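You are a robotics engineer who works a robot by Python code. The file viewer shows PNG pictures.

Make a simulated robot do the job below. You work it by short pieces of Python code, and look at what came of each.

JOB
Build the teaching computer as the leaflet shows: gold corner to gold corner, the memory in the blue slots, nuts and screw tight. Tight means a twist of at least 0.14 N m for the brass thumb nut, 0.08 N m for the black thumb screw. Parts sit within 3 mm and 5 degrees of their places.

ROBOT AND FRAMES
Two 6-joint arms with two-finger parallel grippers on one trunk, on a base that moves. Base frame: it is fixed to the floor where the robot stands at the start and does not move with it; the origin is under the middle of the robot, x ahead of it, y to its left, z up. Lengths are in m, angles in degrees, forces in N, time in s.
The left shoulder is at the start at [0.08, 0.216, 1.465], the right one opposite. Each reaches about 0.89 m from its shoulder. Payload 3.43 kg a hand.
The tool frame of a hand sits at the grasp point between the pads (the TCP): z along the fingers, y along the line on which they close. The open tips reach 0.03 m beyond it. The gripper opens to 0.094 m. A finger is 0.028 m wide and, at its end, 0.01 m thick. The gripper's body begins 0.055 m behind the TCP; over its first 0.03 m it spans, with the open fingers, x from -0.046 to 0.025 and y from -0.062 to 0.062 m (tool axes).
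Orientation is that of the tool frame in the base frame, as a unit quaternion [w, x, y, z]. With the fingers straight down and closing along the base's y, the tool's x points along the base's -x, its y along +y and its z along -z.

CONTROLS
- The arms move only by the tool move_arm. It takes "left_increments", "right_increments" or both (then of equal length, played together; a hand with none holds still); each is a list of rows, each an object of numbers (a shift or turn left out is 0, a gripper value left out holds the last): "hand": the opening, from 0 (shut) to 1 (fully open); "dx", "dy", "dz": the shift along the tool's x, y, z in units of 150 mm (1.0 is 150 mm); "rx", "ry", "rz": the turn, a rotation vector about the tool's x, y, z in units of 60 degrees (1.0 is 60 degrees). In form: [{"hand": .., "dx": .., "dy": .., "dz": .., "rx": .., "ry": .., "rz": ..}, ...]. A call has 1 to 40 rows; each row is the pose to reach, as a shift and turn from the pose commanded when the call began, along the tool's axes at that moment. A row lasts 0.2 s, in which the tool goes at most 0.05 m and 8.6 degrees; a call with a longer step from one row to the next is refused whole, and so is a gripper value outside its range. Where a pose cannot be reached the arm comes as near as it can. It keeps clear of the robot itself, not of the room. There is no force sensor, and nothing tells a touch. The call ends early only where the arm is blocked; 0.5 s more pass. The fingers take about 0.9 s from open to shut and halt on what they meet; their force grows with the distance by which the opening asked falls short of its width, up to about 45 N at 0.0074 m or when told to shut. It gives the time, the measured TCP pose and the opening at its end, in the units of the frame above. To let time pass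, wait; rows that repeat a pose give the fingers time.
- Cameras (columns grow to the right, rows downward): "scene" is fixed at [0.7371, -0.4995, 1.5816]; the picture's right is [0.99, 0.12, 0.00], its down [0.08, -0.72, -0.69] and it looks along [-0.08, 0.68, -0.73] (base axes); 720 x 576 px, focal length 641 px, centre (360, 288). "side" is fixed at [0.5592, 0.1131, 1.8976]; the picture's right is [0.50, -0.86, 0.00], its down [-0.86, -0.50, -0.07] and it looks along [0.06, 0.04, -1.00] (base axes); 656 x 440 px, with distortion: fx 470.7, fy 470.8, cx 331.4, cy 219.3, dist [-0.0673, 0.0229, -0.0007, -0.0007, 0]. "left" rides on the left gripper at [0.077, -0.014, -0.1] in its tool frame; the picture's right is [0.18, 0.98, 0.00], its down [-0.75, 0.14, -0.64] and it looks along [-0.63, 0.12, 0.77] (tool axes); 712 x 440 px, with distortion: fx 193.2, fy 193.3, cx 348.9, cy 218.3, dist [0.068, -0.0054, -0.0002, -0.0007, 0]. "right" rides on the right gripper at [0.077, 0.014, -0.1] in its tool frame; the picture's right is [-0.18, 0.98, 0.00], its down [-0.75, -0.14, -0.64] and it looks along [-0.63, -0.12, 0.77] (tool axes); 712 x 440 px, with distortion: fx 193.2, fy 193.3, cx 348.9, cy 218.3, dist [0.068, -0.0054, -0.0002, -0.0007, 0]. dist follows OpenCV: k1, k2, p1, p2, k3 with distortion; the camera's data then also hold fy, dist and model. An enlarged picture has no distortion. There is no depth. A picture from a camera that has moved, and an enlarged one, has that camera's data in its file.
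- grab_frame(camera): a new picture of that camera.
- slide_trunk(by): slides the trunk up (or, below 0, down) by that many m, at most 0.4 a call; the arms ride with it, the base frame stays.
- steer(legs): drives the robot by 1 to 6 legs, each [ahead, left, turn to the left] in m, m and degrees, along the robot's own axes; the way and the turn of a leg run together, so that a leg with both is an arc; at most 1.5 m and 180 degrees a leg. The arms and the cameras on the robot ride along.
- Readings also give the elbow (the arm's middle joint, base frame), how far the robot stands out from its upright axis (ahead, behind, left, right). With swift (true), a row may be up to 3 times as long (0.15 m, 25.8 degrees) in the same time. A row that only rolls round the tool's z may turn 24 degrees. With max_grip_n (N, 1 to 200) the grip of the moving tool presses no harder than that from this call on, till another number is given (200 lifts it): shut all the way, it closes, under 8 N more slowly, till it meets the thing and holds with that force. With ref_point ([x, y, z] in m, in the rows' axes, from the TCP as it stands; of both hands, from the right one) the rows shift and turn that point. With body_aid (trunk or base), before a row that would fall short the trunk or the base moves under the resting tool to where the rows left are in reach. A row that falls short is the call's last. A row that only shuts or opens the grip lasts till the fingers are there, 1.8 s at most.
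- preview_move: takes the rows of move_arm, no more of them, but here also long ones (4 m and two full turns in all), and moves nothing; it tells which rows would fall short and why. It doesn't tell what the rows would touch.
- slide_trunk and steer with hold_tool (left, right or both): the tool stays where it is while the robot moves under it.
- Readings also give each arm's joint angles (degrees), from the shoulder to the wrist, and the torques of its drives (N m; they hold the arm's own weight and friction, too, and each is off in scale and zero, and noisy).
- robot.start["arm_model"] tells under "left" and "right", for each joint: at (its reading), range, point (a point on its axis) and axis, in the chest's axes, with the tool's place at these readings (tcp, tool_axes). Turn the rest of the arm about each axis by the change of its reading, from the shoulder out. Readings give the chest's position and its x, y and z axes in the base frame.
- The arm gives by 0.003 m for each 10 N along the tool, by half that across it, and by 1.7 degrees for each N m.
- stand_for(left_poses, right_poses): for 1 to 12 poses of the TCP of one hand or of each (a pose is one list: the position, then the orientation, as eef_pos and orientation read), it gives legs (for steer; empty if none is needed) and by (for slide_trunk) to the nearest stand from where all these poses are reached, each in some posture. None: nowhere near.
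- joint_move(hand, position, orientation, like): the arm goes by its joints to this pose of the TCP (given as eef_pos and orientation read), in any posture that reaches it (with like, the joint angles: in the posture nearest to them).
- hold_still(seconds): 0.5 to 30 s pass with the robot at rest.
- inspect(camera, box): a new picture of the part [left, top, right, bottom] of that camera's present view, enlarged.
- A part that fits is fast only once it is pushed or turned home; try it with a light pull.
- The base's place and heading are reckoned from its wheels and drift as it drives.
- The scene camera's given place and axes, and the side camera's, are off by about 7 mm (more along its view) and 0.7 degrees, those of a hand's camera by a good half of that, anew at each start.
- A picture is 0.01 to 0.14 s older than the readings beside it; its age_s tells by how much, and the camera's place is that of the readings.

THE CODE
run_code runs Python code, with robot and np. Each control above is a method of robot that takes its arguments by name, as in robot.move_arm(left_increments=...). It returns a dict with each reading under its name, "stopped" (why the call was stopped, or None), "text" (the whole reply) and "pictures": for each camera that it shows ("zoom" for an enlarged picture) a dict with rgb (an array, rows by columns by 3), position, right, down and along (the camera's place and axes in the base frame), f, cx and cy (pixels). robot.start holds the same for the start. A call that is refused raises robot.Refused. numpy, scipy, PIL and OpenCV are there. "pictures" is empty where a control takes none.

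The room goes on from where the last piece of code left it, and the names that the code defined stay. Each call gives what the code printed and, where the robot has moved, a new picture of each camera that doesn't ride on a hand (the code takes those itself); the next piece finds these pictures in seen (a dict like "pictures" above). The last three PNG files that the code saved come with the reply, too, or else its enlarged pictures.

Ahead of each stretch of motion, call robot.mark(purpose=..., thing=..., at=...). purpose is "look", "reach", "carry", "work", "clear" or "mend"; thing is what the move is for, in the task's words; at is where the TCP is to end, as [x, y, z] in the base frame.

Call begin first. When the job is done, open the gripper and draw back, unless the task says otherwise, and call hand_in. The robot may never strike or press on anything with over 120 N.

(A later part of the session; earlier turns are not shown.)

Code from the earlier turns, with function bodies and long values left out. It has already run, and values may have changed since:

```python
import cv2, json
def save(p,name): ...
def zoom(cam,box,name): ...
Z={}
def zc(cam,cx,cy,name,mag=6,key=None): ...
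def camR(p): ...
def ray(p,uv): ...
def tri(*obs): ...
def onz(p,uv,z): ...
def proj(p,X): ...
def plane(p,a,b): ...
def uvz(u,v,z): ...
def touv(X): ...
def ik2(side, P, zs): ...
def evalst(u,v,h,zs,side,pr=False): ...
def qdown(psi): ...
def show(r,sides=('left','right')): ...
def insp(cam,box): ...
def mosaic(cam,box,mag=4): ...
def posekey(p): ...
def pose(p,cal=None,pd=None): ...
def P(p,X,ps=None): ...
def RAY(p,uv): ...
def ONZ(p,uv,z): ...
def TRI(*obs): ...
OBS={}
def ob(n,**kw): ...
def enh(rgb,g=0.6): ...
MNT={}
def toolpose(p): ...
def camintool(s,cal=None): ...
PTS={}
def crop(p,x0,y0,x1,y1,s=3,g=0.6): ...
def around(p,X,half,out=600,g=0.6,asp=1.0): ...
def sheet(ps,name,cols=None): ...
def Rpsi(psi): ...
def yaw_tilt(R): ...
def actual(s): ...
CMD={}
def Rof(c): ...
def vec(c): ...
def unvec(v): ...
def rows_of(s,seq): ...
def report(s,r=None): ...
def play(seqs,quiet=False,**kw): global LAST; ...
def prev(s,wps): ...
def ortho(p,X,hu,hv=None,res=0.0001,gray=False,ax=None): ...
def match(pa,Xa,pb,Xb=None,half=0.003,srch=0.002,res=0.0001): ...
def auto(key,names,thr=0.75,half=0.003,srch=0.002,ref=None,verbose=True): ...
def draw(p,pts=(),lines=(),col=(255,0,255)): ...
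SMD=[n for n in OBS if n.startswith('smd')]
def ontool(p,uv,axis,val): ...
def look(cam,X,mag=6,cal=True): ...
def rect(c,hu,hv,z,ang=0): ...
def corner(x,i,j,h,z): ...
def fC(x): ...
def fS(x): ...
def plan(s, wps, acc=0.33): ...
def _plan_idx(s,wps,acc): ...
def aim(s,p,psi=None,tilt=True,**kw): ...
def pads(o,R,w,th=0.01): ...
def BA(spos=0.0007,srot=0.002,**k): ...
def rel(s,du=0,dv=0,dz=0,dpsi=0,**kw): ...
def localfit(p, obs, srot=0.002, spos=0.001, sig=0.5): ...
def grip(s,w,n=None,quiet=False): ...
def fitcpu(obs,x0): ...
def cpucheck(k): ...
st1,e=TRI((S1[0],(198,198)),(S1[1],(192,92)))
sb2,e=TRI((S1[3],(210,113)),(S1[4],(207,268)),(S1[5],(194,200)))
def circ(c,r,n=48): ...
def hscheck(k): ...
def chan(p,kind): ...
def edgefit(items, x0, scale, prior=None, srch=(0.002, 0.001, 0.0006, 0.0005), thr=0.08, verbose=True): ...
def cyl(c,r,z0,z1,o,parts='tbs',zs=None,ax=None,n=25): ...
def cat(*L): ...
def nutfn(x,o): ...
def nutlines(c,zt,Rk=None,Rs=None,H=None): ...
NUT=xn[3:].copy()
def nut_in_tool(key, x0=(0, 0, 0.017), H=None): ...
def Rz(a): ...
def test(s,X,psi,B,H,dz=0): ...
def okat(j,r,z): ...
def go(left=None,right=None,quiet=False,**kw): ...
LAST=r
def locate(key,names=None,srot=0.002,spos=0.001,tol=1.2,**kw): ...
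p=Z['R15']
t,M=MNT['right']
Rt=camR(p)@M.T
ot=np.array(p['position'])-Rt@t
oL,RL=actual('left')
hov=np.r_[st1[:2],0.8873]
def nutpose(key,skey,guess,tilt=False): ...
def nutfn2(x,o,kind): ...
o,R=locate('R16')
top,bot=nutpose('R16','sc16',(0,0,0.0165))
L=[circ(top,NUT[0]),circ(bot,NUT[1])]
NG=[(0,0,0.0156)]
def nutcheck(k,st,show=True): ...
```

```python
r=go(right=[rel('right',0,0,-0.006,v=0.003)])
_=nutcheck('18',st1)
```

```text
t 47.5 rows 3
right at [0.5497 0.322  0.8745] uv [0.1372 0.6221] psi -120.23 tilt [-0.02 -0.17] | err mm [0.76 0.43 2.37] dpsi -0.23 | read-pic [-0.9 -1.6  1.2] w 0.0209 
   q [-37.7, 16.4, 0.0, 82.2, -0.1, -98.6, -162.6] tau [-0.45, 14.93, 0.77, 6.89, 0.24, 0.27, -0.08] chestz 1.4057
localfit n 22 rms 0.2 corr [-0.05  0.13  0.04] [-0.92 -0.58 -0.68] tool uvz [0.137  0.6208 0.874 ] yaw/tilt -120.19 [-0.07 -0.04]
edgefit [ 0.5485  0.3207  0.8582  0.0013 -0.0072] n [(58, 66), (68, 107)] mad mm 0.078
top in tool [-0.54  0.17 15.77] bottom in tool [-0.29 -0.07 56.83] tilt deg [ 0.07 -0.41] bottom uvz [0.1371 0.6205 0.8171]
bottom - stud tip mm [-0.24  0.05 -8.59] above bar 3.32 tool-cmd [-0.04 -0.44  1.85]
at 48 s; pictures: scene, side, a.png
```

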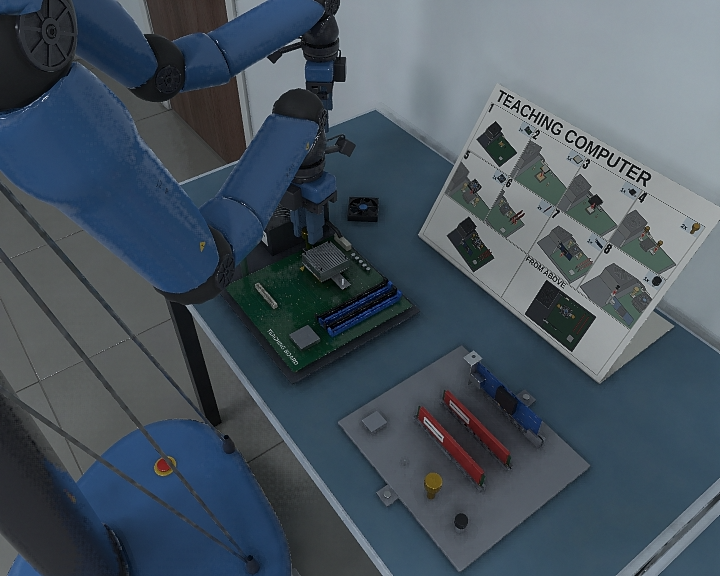

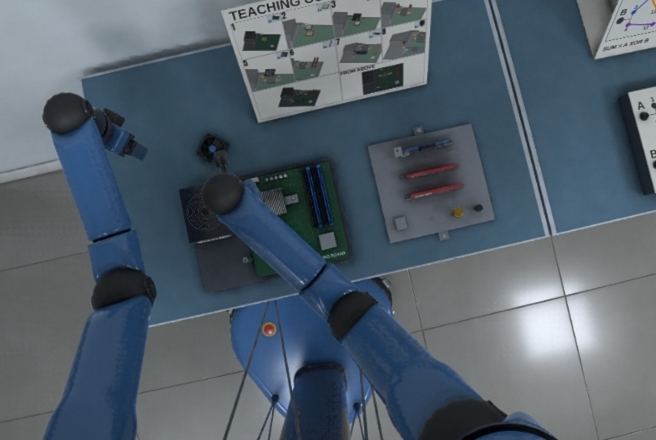

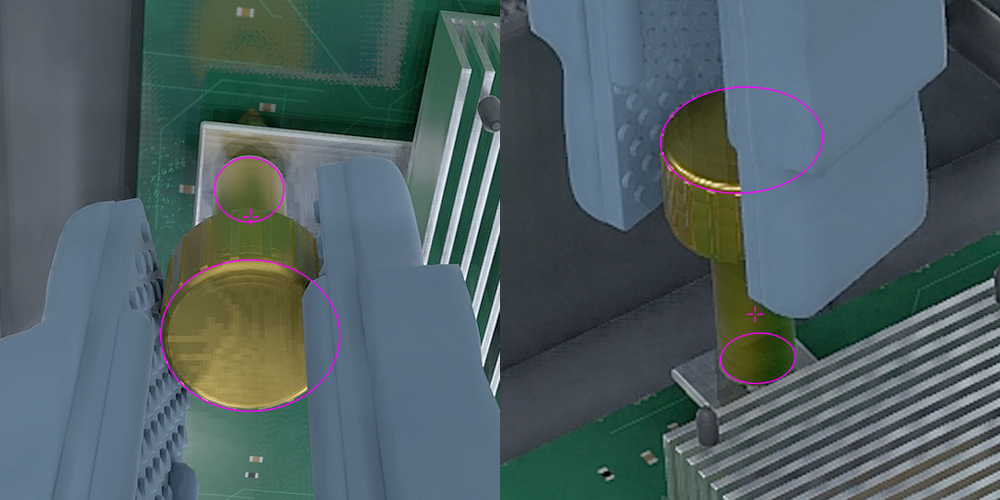

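```python
def rollseq(c0,dpsi,dz=0,vmax=23,w=None):
    a=abs(dpsi)
    for n in range(2,60):
        prof=np.minimum(np.minimum(np.arange(1,n+1),np.arange(n,0,-1))*8.0,vmax)
        if prof.sum()>=a: break
    f=np.cumsum(prof)/prof.sum()
    return [dict(c0,psi=c0['psi']+dpsi*x,p=c0['p']+[0,0,dz*x],w=c0['w'] if w is None else w) for x in f]
seq=rollseq(CMD['right'],-328,-0.0005)
print(len(seq),robot.preview_move(right_increments=rows_of('right',seq))['text'])
robot.mark(purpose='work',thing='brass thumb nut',at=[float(st1[0]),float(st1[1]),0.873])
try:
    r=play({'right':seq})
except robot.Refused as e:
    print('refused',e);r=play({'right':rollseq(CMD['right'],-328,0)})
_=nutcheck('19',st1)
```

```text
17 every row is in reach
t 51.4 rows 17
right at [0.5493 0.3212 0.8729] uv [0.1376 0.6213] psi -88.21 tilt [0.01 0.23] | err mm [ 0.38 -0.36  1.34] dpsi -0.21 | read-pic [-0.7 -0.7  0.4] w 0.0209 
   q [-37.7, 16.3, 0.0, 82.1, 0.1, -98.4, 165.4] tau [-0.26, 14.33, 0.48, 6.6, 0.03, 0.32, 0.0] chestz 1.4056
localfit n 17 rms 0.14 corr [0.03 0.03 0.01] [-0.68 -0.05  0.33] tool uvz [0.1371 0.6208 0.8732] yaw/tilt -88.2 [0.03 0.25]
edgefit [ 0.5488  0.3207  0.8576  0.0095 -0.0064] n [(57, 66), (75, 107)] mad mm 0.088
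top in tool [-0.48  0.23 15.59] bottom in tool [-0.24  0.03 56.66] tilt deg [ 0.54 -0.37] bottom uvz [0.1371 0.6205 0.8166]
bottom - stud tip mm [-0.26  0.02 -9.13] above bar 2.78 tool-cmd [ 0.04 -0.49  1.64]
at 51 s; pictures: scene, side, a.png
```

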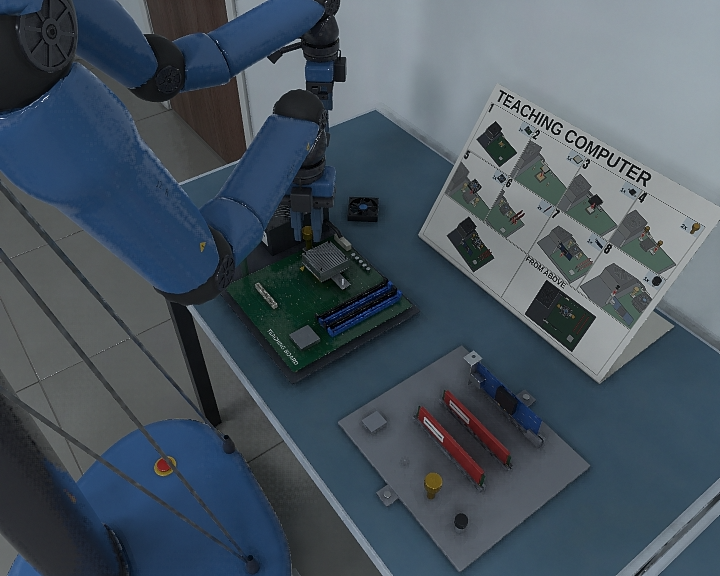

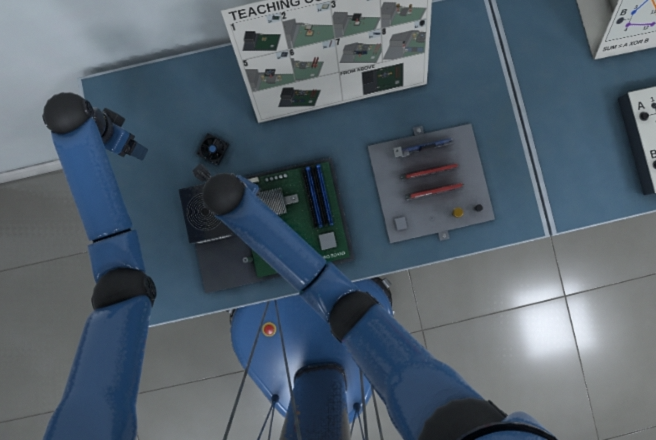

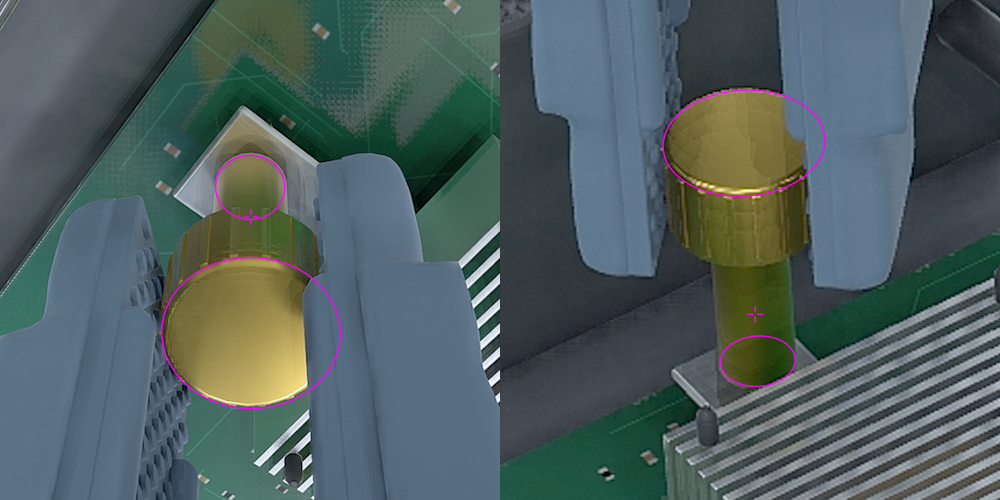

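```python
def cycle(back,fwd,up=0.0,down=0.00064,wopen=0.030,n=15,quiet=False):
    c=dict(CMD['right'],w=wopen);seq=[c]
    q=rollseq(c,back,up);seq+=q;c=dict(q[-1],w=0.0);seq.append(c);seq+=rollseq(c,-fwd,-down)
    assert len(seq)<=40
    return play({'right':seq},quiet,max_grip_n=n)
r=cycle(328,328,up=0.0017)
_=nutcheck('20',st1)
```

```text
t 60.4 rows 36
right at [0.5492 0.3217 0.873 ] uv [0.1371 0.6215] psi -88.25 tilt [-0.02  0.09] | err mm [0.27 0.1  0.39] dpsi -0.25 | read-pic [-0.7 -0.8  0.4] w 0.0209 
   q [-37.7, 16.3, 0.0, 82.2, 0.0, -98.4, 165.4] tau [0.83, 14.3, 0.7, 6.93, -0.34, 0.06, -0.06] chestz 1.4069
localfit n 17 rms 0.13 corr [0.03 0.05 0.07] [-0.65 -0.06  0.31] tool uvz [0.1367 0.621  0.8733] yaw/tilt -88.18 [0.01 0.14]
edgefit [ 0.5483  0.3212  0.8576 -0.0024 -0.0006] n [(54, 66), (80, 107)] mad mm 0.106
top in tool [-0.46 -0.22 15.77] bottom in tool [-0.45 -0.02 56.84] tilt deg [-0.14 -0.04] bottom uvz [0.1369 0.6206 0.8165]
bottom - stud tip mm [-0.38  0.16 -9.22] above bar 2.69 tool-cmd [-0.31 -0.23  0.67]
at 60 s; pictures: scene, side, a.png
```

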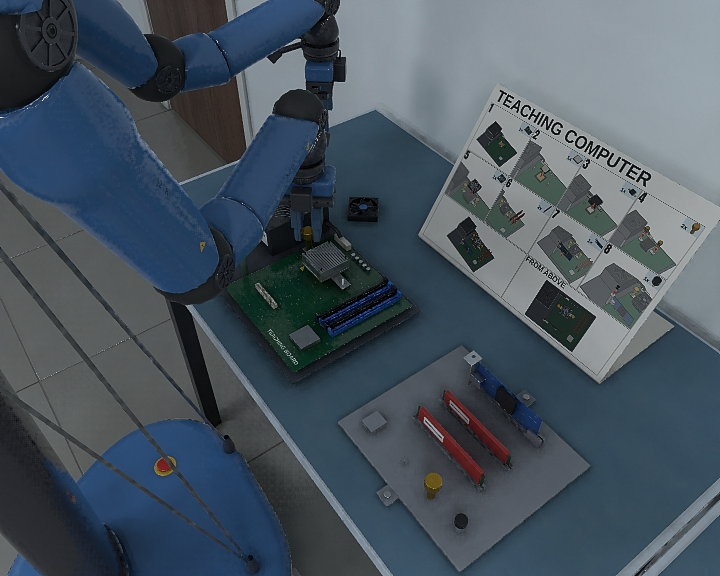

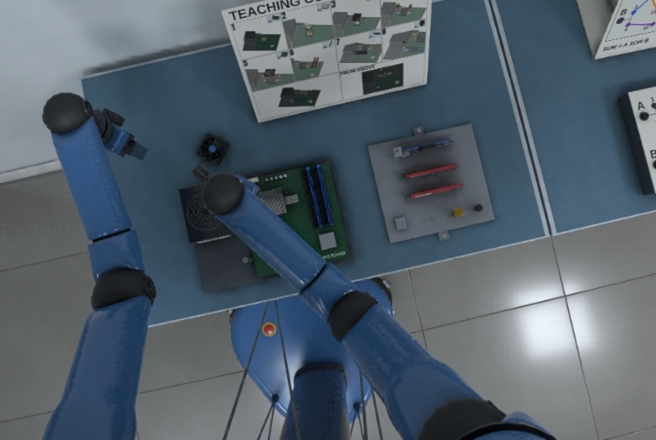

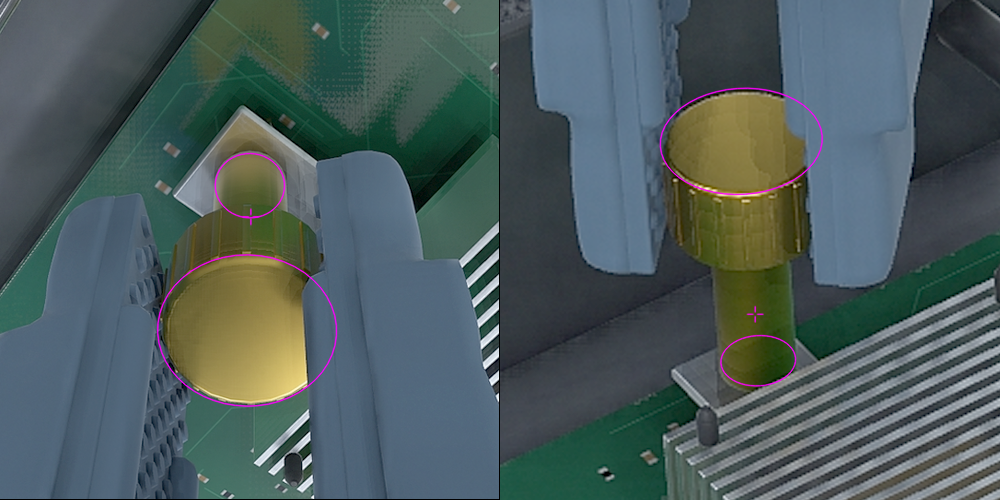

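```python
def knobz(skey,st,z0=0.857):
    best=[]
    def fn(x,oo):
        return cat(cyl(st[:2]+x[1]*np.array([0.9932,0.1168]),NUT[0],x[0]-0.0128,x[0]-0.0004,oo,'tb'))
    x=edgefit([(Z[skey],'gold',fn)],[z0,0],[1,1],srch=(0.0025,0.0012,0.0006),verbose=False);return x
for k in('sc18','sc19','sc20'): print(k,knobz(k,st1))
sheet([draw(around(Z[k],st1+[0,0,0.01],0.026,520,0.5),[st1]) for k in('sc18','sc19','sc20')],'a.png')
```

```text
sc18 [ 0.8581 -0.0001]
sc19 [0.8575 0.0001]
sc20 [0.857  0.0001]
at 60 s; pictures: a.png
```

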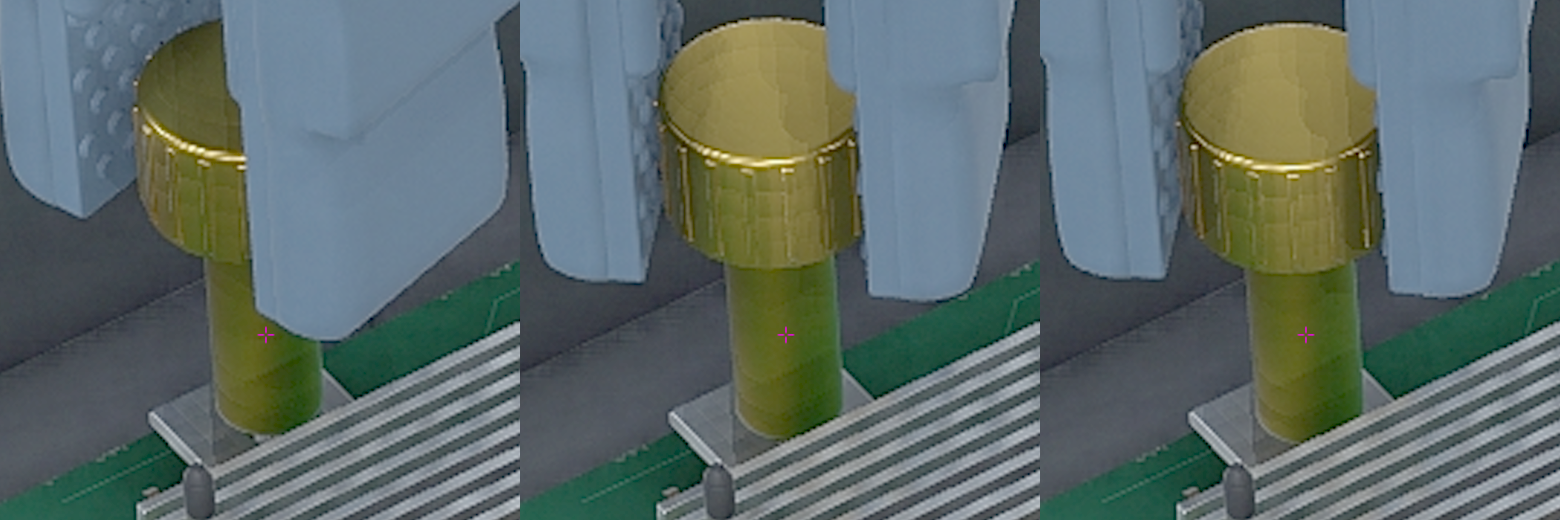

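```python
def nutstate(k,st):
    Z['sc'+k]=look('scene',st+[0,0,0.015]);x=knobz('sc'+k,st);print('knob top z',x.round(5),'j7 tau',LAST['right_joint torques'][6],'q7',LAST['right_joint angles'][6]);return x
r=cycle(328,328,up=-0.0003)
nutstate('21',st1)
sheet([draw(around(Z[k],st1+[0,0,0.01],0.026,420,0.5),[st1]) for k in('sc20','sc21')],'a.png')
```

```text
t 69.7 rows 36
right at [0.5499 0.3213 0.873 ] uv [0.1379 0.6218] psi -88.31 tilt [-0.04 -0.08] | err mm [ 0.98 -0.22  1.32] dpsi -0.31 | read-pic [-0.9  1.1  0.3] w 0.021 
   q [-37.8, 16.3, 0.0, 81.9, -0.1, -98.2, 165.5] tau [1.76, 15.1, 0.81, 6.8, -0.22, -0.01, -0.14] chestz 1.4069
knob top z [0.8573 0.    ] j7 tau -0.14 q7 165.5
at 70 s; pictures: scene, side, a.png
```

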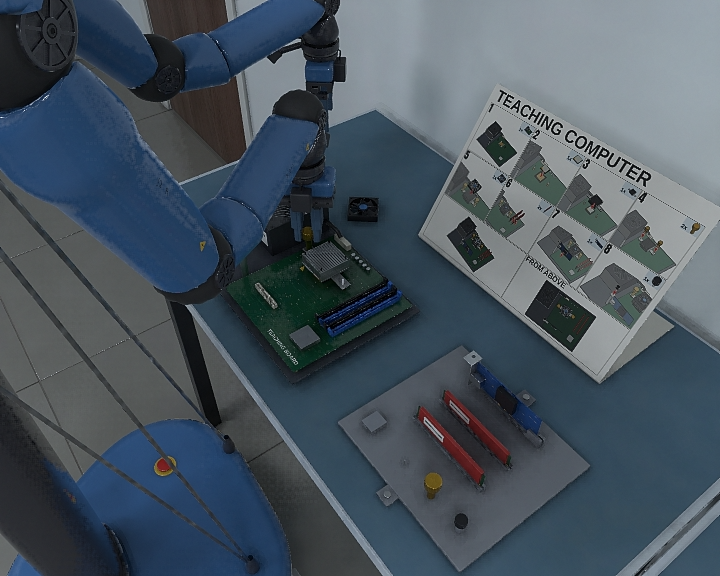

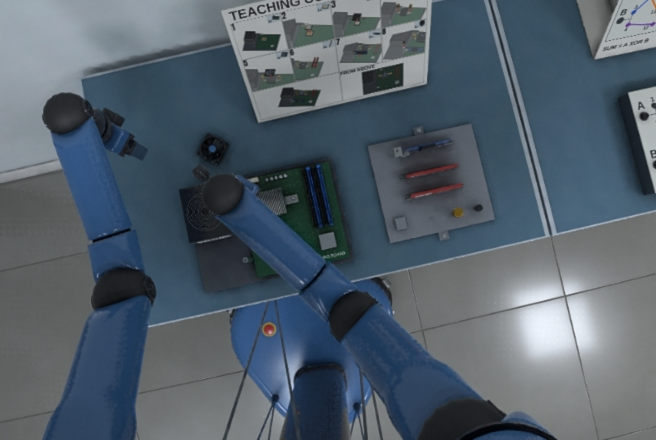

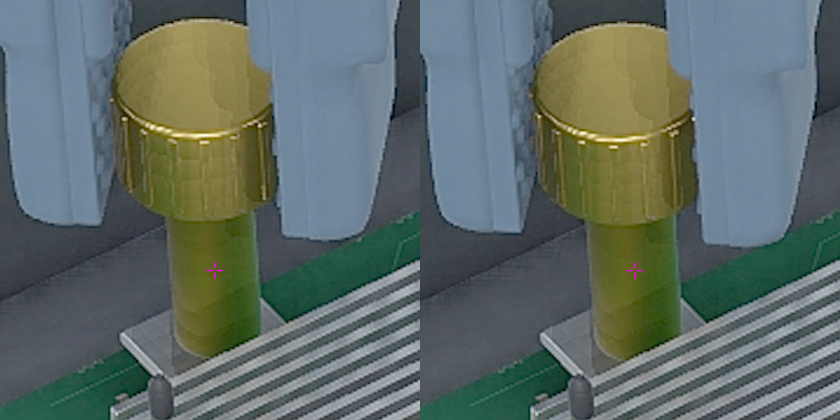

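```python
def knobshift(ka,kb,st,zt=0.857):
    A=around(Z[ka],np.r_[st[:2],zt-0.006],0.02,400,1);B=around(Z[kb],np.r_[st[:2],zt-0.006],0.02,400,1)
    f=lambda p:cv2.GaussianBlur(chan(p,'gold').clip(0,0.5),(0,0),2)
    a=f(A)[40:200,150:230];b=f(B)[10:230,140:240];S=cv2.matchTemplate(b,a,cv2.TM_CCOEFF_NORMED);j,i=np.unravel_index(S.argmax(),S.shape)
    o,d=RAY(Z[ka],P(Z[ka],st)[0]);return round((j-30)*0.1/np.hypot(d[0],d[1]),2),round(float(S.max()),2)
r=cycle(328,328,up=0.0)
Z['sc22']=look('scene',st1+[0,0,0.015])
print([knobshift('sc19',k,st1) for k in('sc20','sc21','sc22')])
sheet([draw(around(Z[k],st1+[0,0,0.01],0.026,420,0.5),[st1]) for k in('sc21','sc22')],'a.png')
```

```text
t 79.1 rows 36
right at [0.5493 0.3219 0.8707] uv [0.137  0.6218] psi -88.52 tilt [-0.07  0.09] | err mm [ 0.41  0.37 -0.37] dpsi -0.52 | read-pic [-0.1 -1.5  2. ] w 0.021 
   q [-37.6, 16.3, 0.0, 81.8, 0.1, -98.2, 165.7] tau [1.27, 16.87, 0.63, 8.08, -0.33, 0.25, -0.03] chestz 1.4069
[(np.float64(0.67), 1.0), (np.float64(1.34), 1.0), (np.float64(2.02), 1.0)]
at 79 s; pictures: scene, side, a.png
```

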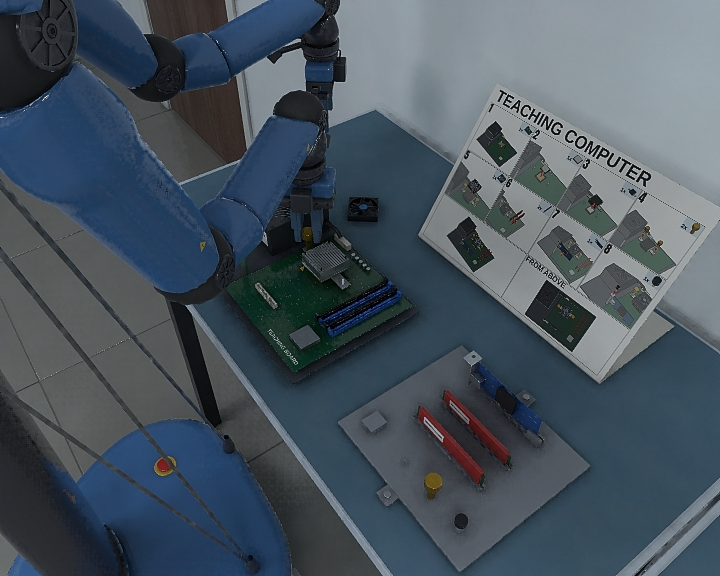

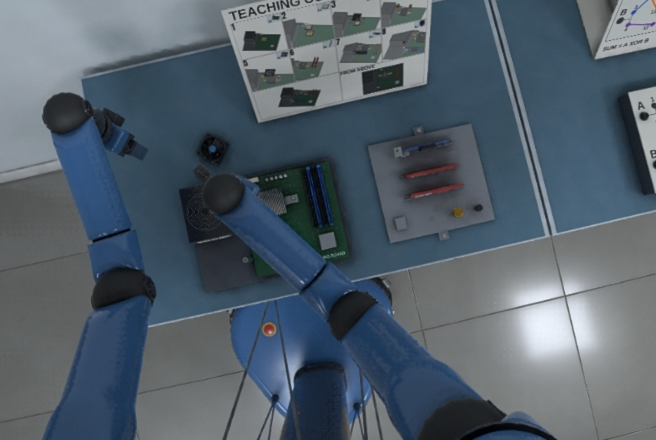

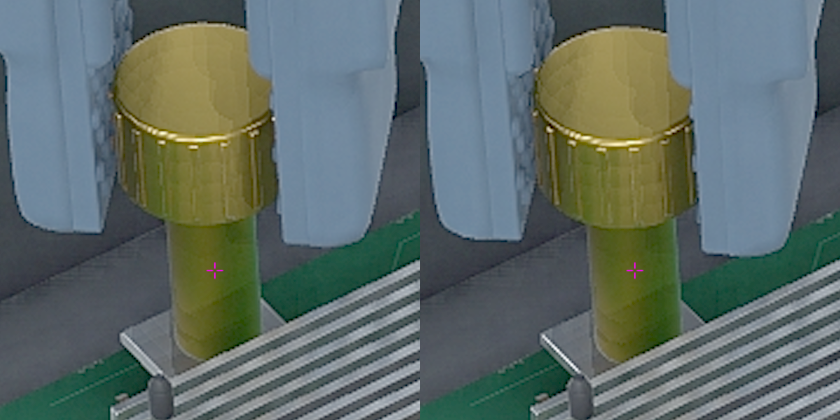

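```python
def twist(d,down=None,n=15,vmax=16):
    r=play({'right':rollseq(CMD['right'],-d,-(d/360*0.0007 if down is None else down),vmax)},True,max_grip_n=n)
    print('turned',d,'psi',round(CMD['right']['psi'],1),'q7',r['right_joint angles'][6],'tau',r['right_joint torques'],'w',r['right_grip_width'],r['stopped']);return r
r=cycle(328,120,up=0.0003,down=0.0002)
Z['sc23']=look('scene',st1+[0,0,0.015]);print(knobshift('sc19','sc23',st1))
sheet([draw(around(Z[k],st1+[0,0,0.01],0.026,420,0.5),[st1]) for k in('sc22','sc23')],'a.png')
```

```text
t 86.3 rows 27
right at [0.5499 0.3202 0.8706] uv [0.1387 0.6211] psi 119.73 tilt [-0.05 -0.18] | err mm [ 1.   -1.34 -0.62] dpsi -0.27 | read-pic [-0.6 -1.5  0.8] w 0.021 
   q [-37.7, 16.0, 0.0, 82.1, -0.2, -98.1, -42.6] tau [-0.73, 18.91, 0.41, 9.15, 0.31, 0.38, -0.02] chestz 1.4066
(np.float64(2.15), 1.0)
at 86 s; pictures: scene, side, a.png
```

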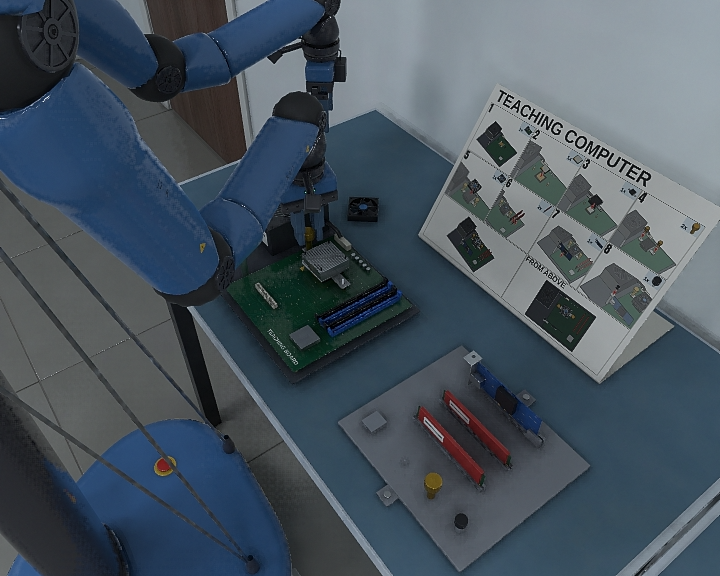

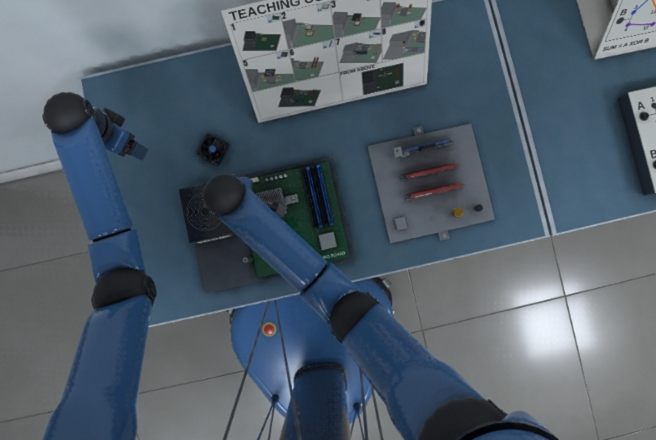

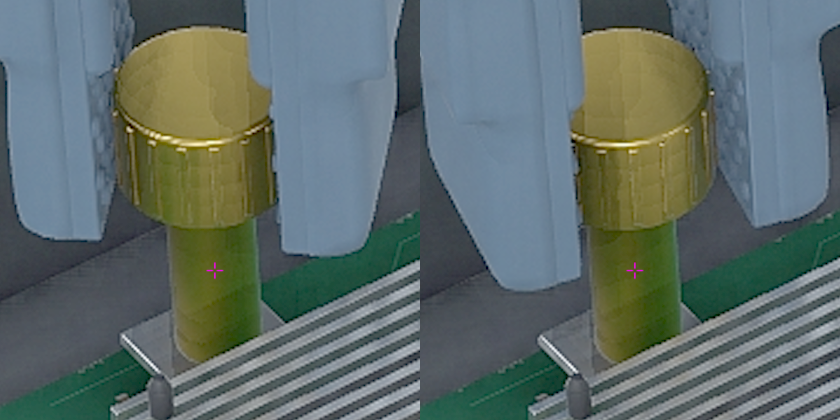

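```python
r=twist(100,0.0012)
Z['sc24']=look('scene',st1+[0,0,0.015]);print(knobshift('sc19','sc24',st1))
Z['R24']=mosaic('right',[290,90,420,210],6)
sheet([draw(around(Z[k],st1+[0,0,0.01],0.026,420,0.5),[st1]) for k in('sc23','sc24','R24')],'a.png')
```

```text
turned 100 psi 20.0 q7 57.5 tau [0.55, 17.42, 0.43, 7.74, 0.09, 0.68, -0.02] w 0.021 None
(np.float64(-4.03), 0.0)
at 88 s; pictures: scene, side, a.png
```

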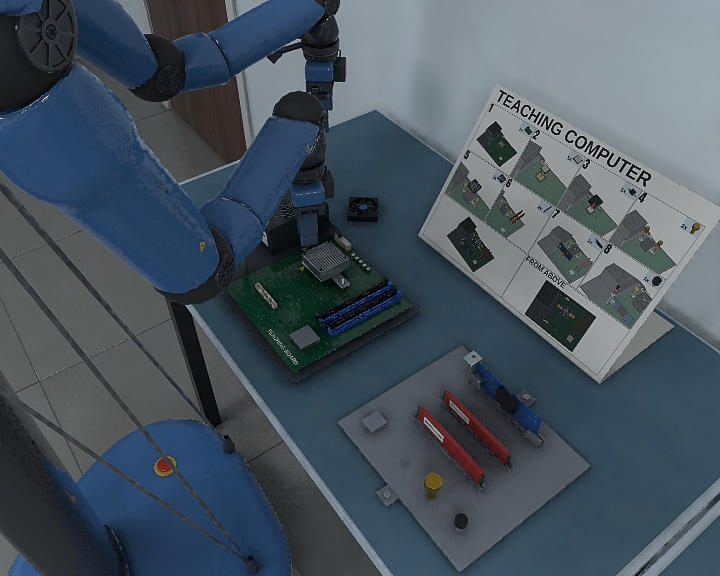

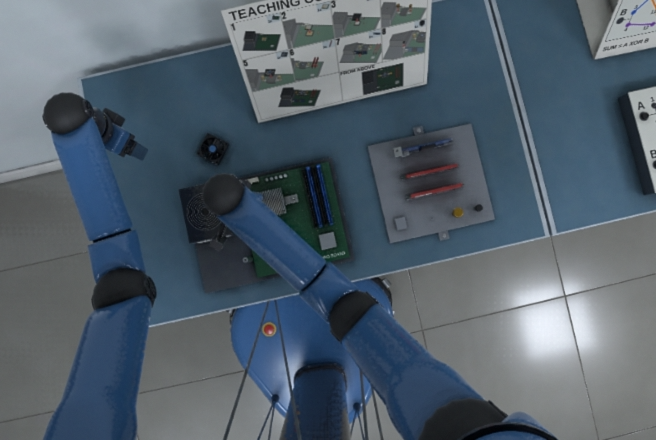

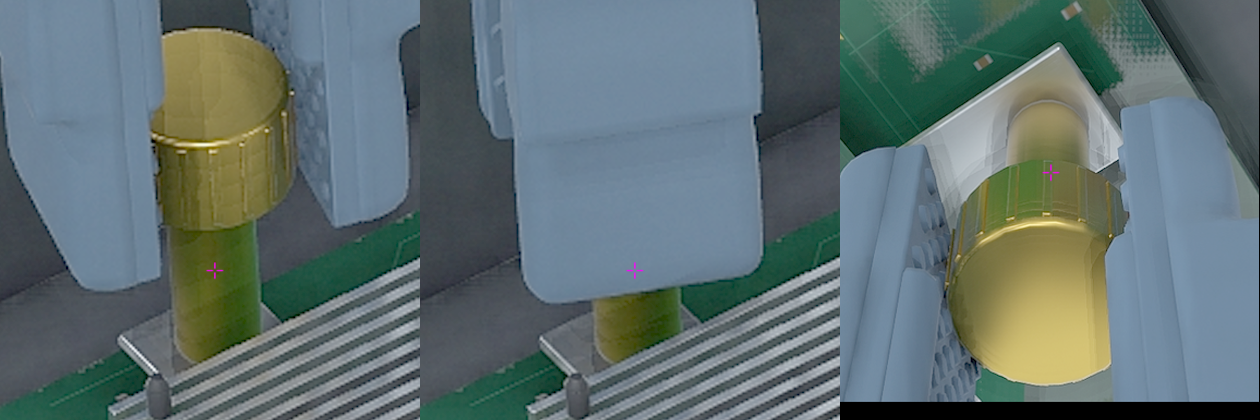

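```python
def ribs(keys,name='a.png',zt=0.0165):
    out=[]
    for k in keys:
        o,R=toolpose(Z[k]);out.append(around(Z[k],o+R@np.array([0.006,0,zt+0.006]),0.016,400,0.5))
    return out
r=twist(108,0.0004)
Z['sc25']=look('scene',st1+[0,0,0.015]);print(knobshift('sc19','sc25',st1))
Z['R25']=mosaic('right',[290,90,420,210],6)
sheet(ribs(['R24','R25'])+[around(Z[k],st1+[0,0,0.01],0.026,400,0.5) for k in('sc23','sc25')],'a.png')
```

```text
turned 108 psi -88.0 q7 165.1 tau [0.29, 14.41, 0.66, 7.3, 0.15, 0.08, 0.07] w 0.021 None
(np.float64(2.55), 1.0)
at 90 s; pictures: scene, side, a.png
```

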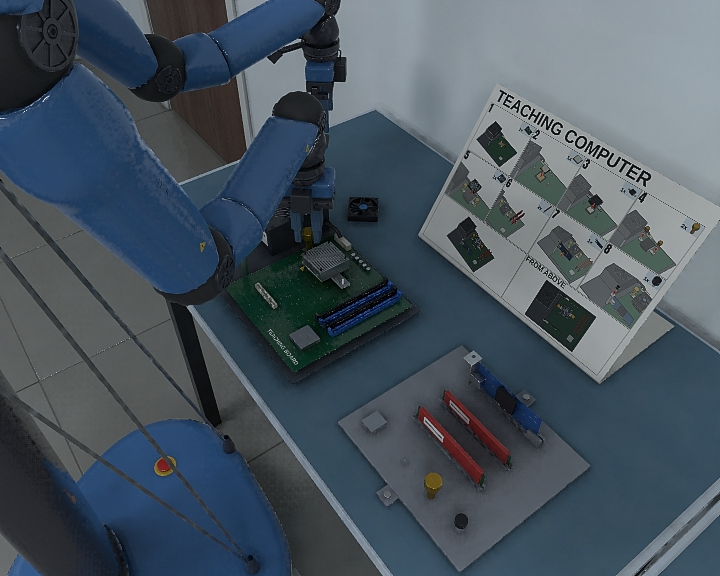

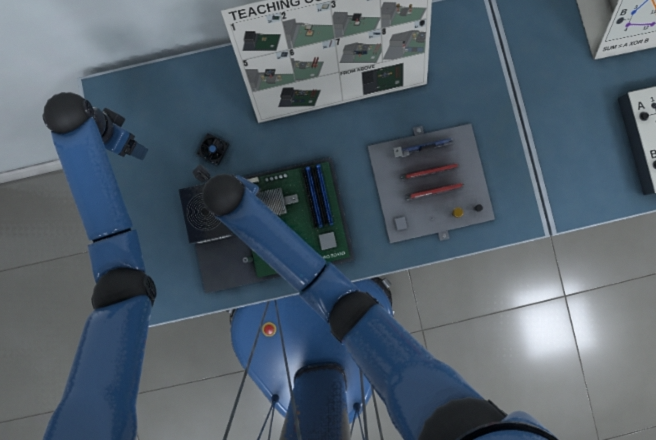

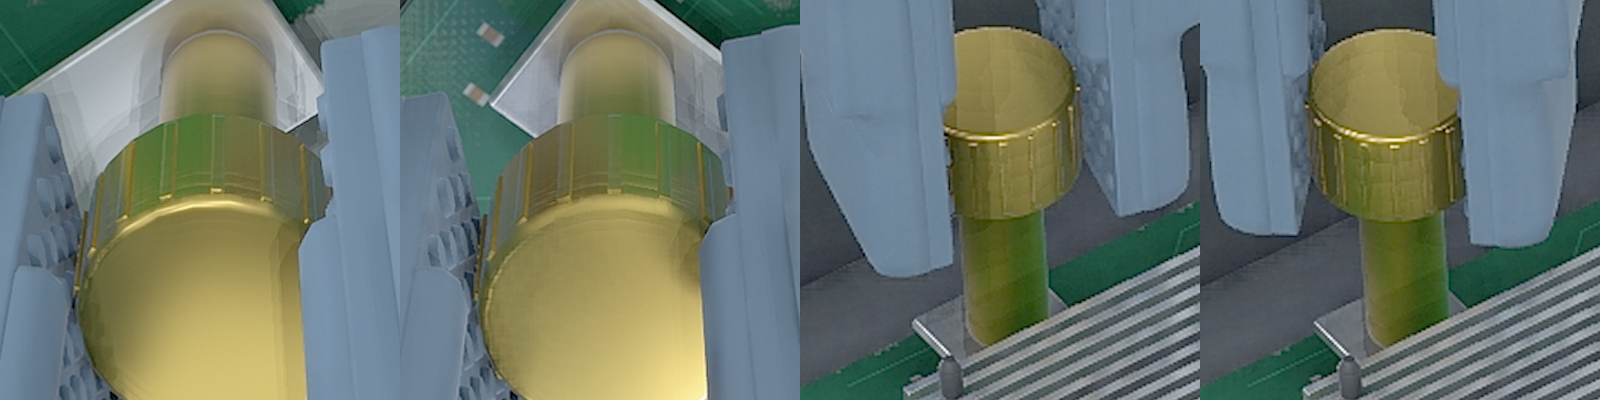

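```python
c=dict(CMD['right'],w=0.030);q=rollseq(c,328,0.0005)
r=play({'right':[c]+q+[dict(q[-1],w=0.0)]},max_grip_n=15)
Z['R26']=mosaic('right',[290,90,420,210],6)
r=twist(35,0.0,vmax=10)
Z['R27']=mosaic('right',[290,90,420,210],6)
sheet(ribs(['R26','R27']),'a.png')
```

```text
t 96.5 rows 19
right at [0.5505 0.3219 0.8696] uv [0.1378 0.6226] psi -119.99 tilt [-0.06 -0.03] | err mm [ 1.57  0.34 -0.45] dpsi 0.01 | read-pic [-1.5 -2.3  0.9] w 0.021 
   q [-37.8, 16.2, 0.0, 81.6, -0.1, -97.8, -162.8] tau [-2.03, 16.64, 0.34, 9.05, 0.65, -0.15, 0.02] chestz 1.407
turned 35 psi 205.0 q7 -127.7 tau [-1.9, 17.93, 0.49, 8.36, 0.65, 0.07, 0.08] w 0.0213 None
at 98 s; pictures: scene, side, a.png
```

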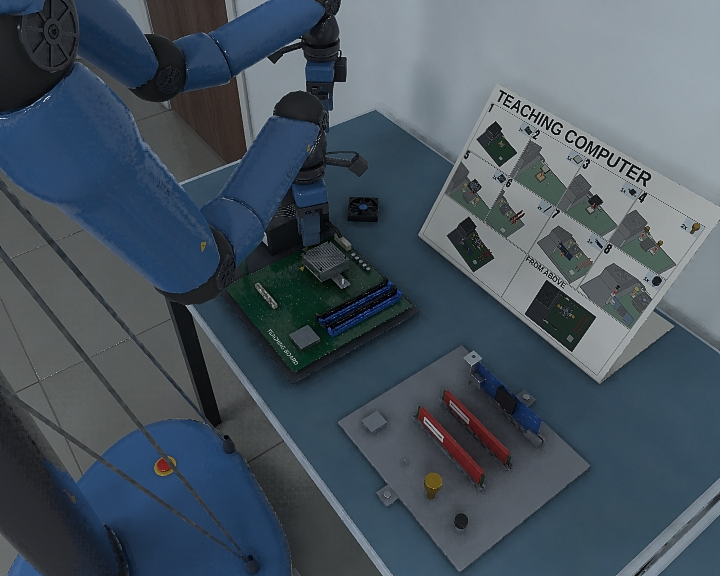

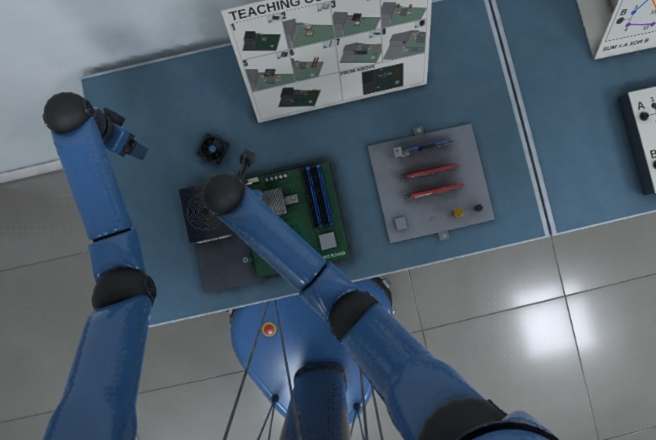

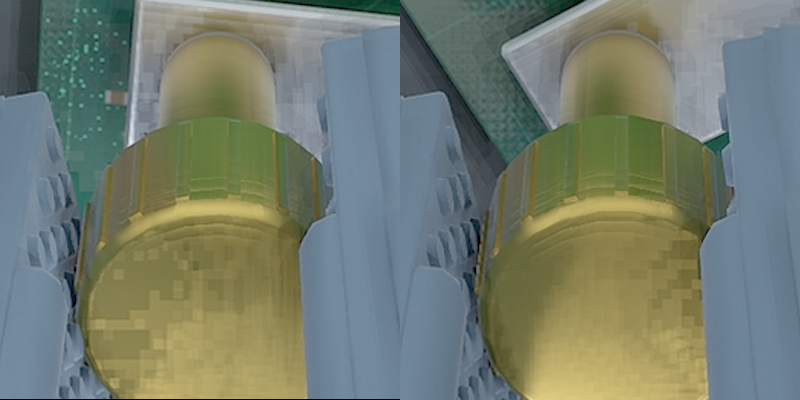

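```python
r=grip('right',0.0,27,quiet=True);print(r['right_grip_width'],r['right_joint torques'])
Z['R28']=mosaic('right',[290,90,420,210],6)
r=twist(30,0.0005,n=27,vmax=8)
Z['R29']=mosaic('right',[290,90,420,210],6)
sheet(ribs(['R28','R29']),'a.png')
```

```text
0.0205 [-1.79, 16.31, 0.53, 8.59, 0.73, 0.15, 0.03]
turned 30 psi 175.0 q7 -98.3 tau [-1.65, 16.34, 0.68, 8.03, 0.6, 0.17, 0.16] w 0.0205 None
at 99 s; pictures: scene, side, a.png
```

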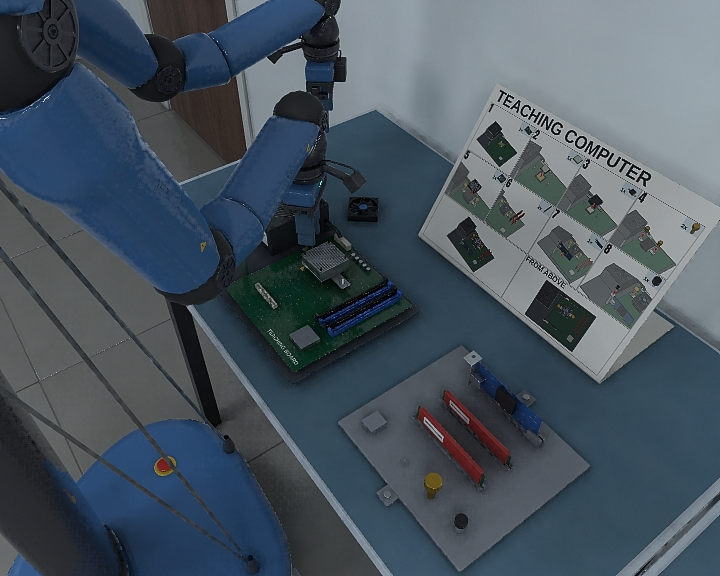

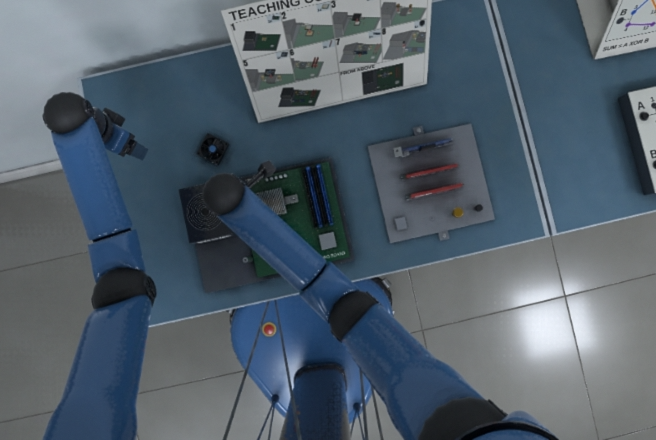

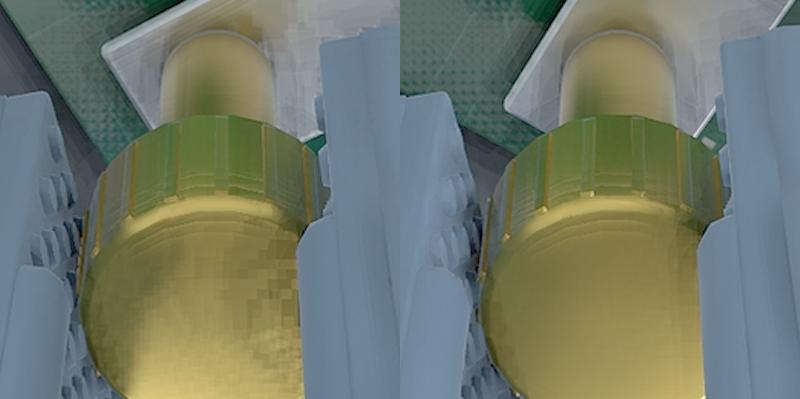

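```python
r=grip('right',0.0,36,quiet=True);print(r['right_grip_width'],r['right_joint torques'])
Z['R30']=mosaic('right',[290,90,420,210],6)
r=twist(18,0.0,n=36,vmax=8)
Z['R31']=mosaic('right',[290,90,420,210],6)
sheet(ribs(['R30','R31']),'a.png')
```

```text
0.0204 [-0.58, 16.16, 0.74, 8.01, 0.21, 0.18, 0.08]
turned 18 psi 157.0 q7 -80.2 tau [-0.09, 15.39, 0.38, 7.25, 0.29, 0.2, 0.3] w 0.0206 None
at 101 s; pictures: scene, side, a.png
```

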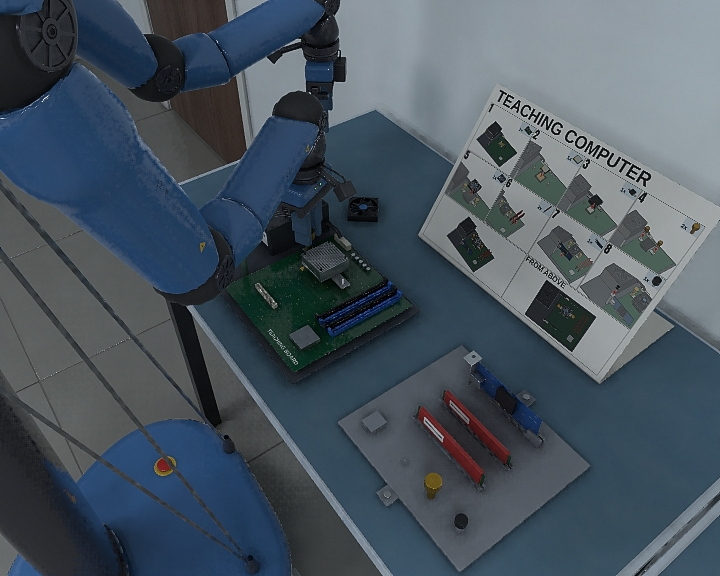

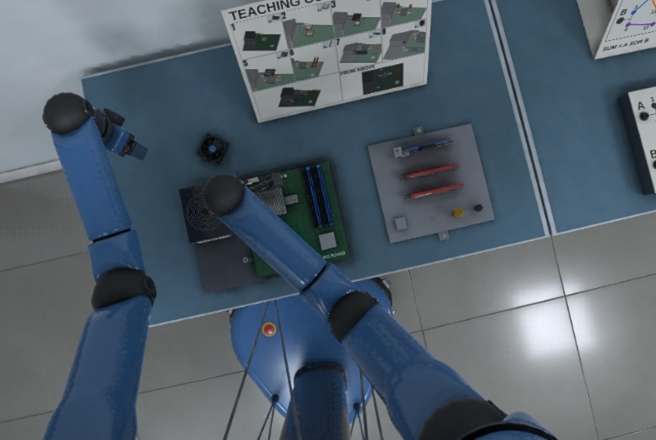

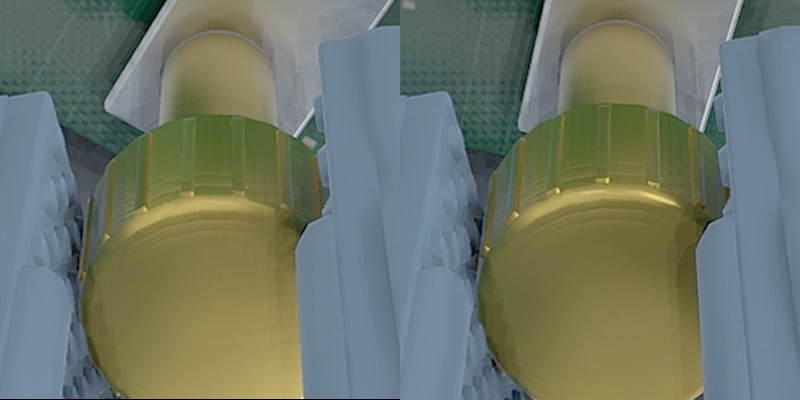

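```python
n2=PTS['nut2']
x=edgefit([(Z[k],'gold',lambda x,o:nutfn(np.r_[x,NUT],o)) for k in('sc_screw','R2','R1')],n2,[1]*3);nut2=x.copy()
robot.mark(purpose='clear',thing='brass thumb nut',at=[float(st1[0]),float(st1[1]),0.905])
r=grip('right',0.036,quiet=True)
robot.mark(purpose='reach',thing='second brass thumb nut',at=[float(nut2[0]),float(nut2[1]),0.8425])
W=[dict(p=CMD['right']['p']*[1,1,0]+[0,0,0.905],r=0.012),dict(p=np.r_[nut2[:2],0.895],psi=165,r=0.03),dict(p=np.r_[nut2[:2],0.8425],v=0.018)]
r=go(right=W)
Z['R32']=mosaic('right',[290,90,420,210],6);x,t=nut_in_tool('R32',(0,0,0.016))
sheet([draw(around(Z['R32'],x-[0,0,0.012],0.03,500),lines=nutlines(x,x[2])),around(look('scene',nut2),nut2,0.04,500)],'a.png')
```

```text
edgefit [ 0.783  -0.1006  0.8265] n [(65, 66), (60, 66), (63, 66)] mad mm 0.104
t 105.4 rows 16
right at [ 0.7834 -0.1019  0.8447] uv [0.6071 0.5056] psi 164.67 tilt [0.13 0.12] | err mm [ 0.43 -1.37  2.22] dpsi -0.33 | read-pic [-0.7  0.2 -0.7] w 0.0354 
   q [35.6, -3.3, 0.0, 101.4, 0.0, -98.0, -160.8] tau [0.09, 8.63, 0.45, 6.96, 0.25, 0.1, -0.13] chestz 1.4071
edgefit [ 0.7838 -0.1005  0.8272] n [(66, 66)] mad mm 0.067
nut top in tool mm [ 0.   -1.45 17.5 ]
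at 105 s; pictures: scene, side, a.png
```

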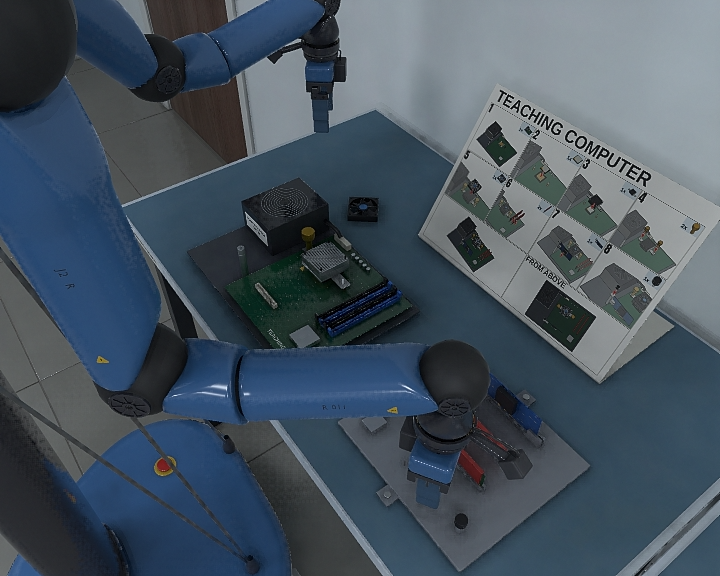

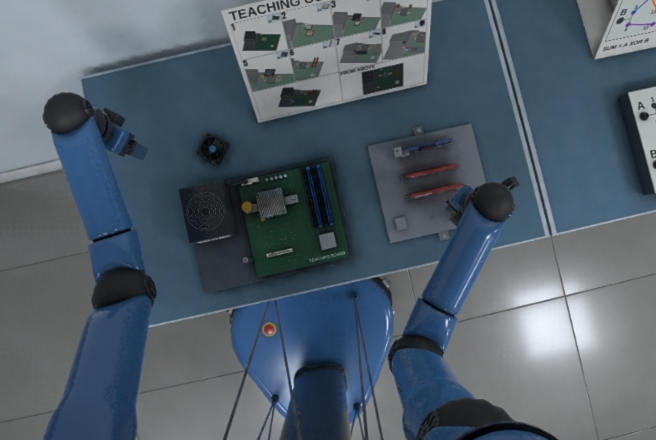

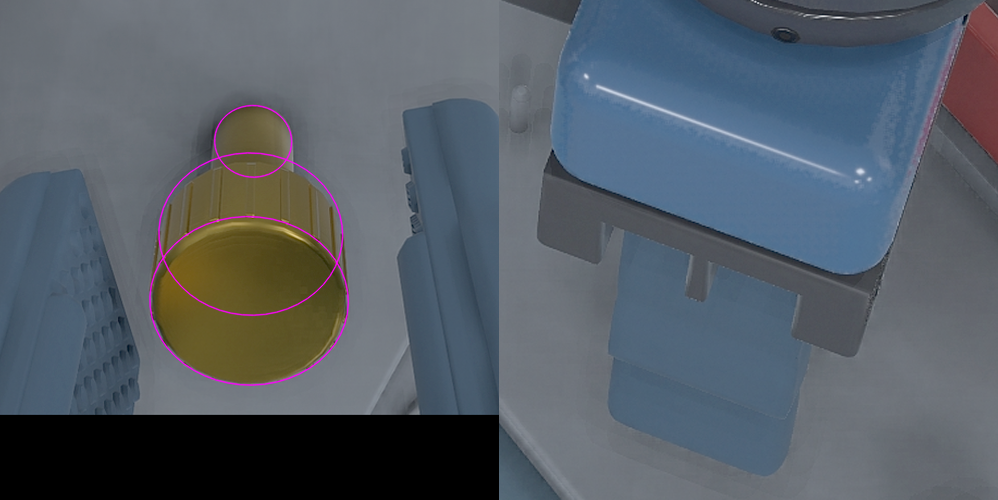

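```python
def toolshift(s,d): 
    c=dict(CMD[s]);c['p']=c['p']+Rof(c)@np.array(d);return c
c=toolshift('right',[-0.0005,-0.0013,0.0012])
r=play({'right':[c,dict(c,w=0.0)]},max_grip_n=15)
assert 0.019<r['right_grip_width']<0.024
st2=np.r_[sb2[:2],st1[2]]
hov=np.r_[st2[:2]+uvz(-0.0001,0.0004,0)[:2],0.8870]
robot.mark(purpose='carry',thing='second brass thumb nut',at=[float(st2[0]),float(st2[1]),0.874])
print('arm heading',np.degrees(np.arctan2(st2[1]+0.125,st2[0]-0.449)))
r=go(right=[dict(p=CMD['right']['p']*[1,1,0]+[0,0,0.908],r=0.03),dict(p=np.r_[hov[:2],0.910],psi=234,r=0.016),dict(p=hov,v=0.012)])
NG.append((0,0,0.0162))
top,bot,o,R=nutcheck('33',st2)
```

```text
t 107.6 rows 2
right at [ 0.7841 -0.0988  0.8439] uv [0.6053 0.5082] psi 165.14 tilt [-0.06  0.1 ] | err mm [1.21 0.33 2.59] dpsi 0.14 | read-pic [ 0.7 -0.3  0. ] w 0.0209 
   q [35.2, -3.2, 0.0, 101.1, 0.0, -98.0, -160.9] tau [-0.55, 7.55, 1.01, 5.77, 0.41, 0.26, -0.03] chestz 1.4072
arm heading 65.2100947812925
t 110.8 rows 14
right at [0.6196 0.2447 0.8873] uv [0.2414 0.6208] psi -126.07 tilt [ 0.03 -0.13] | err mm [-0.24  0.04  0.34] dpsi -0.07 | read-pic [-1.4 -1.1  1.1] w 0.0209 
   q [-25.6, 8.3, 0.0, 95.6, -0.1, -103.8, -168.9] tau [-0.23, 12.18, 0.57, 7.13, 0.35, 0.13, -0.03] chestz 1.4071
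localfit n 28 rms 0.15 corr [-0.03  0.03  0.02] [-0.31 -0.92  0.32] tool uvz [0.2419 0.6199 0.8877] yaw/tilt -126.06 [ 0.01 -0.1 ]
edgefit [ 0.6194  0.2434  0.8702 -0.0065 -0.0035] n [(57, 66), (67, 107)] mad mm 0.089
top in tool [-0.16  0.3  17.47] bottom in tool [ 0.07  0.38 58.54] tilt deg [-0.37 -0.2 ] bottom uvz [0.2423 0.6201 0.8292]
bottom - stud tip mm [ 0.62 -0.46  3.47] above bar 15.39 tool-cmd [ 0.29 -1.08  0.72]
at 111 s; pictures: scene, side, a.png
```

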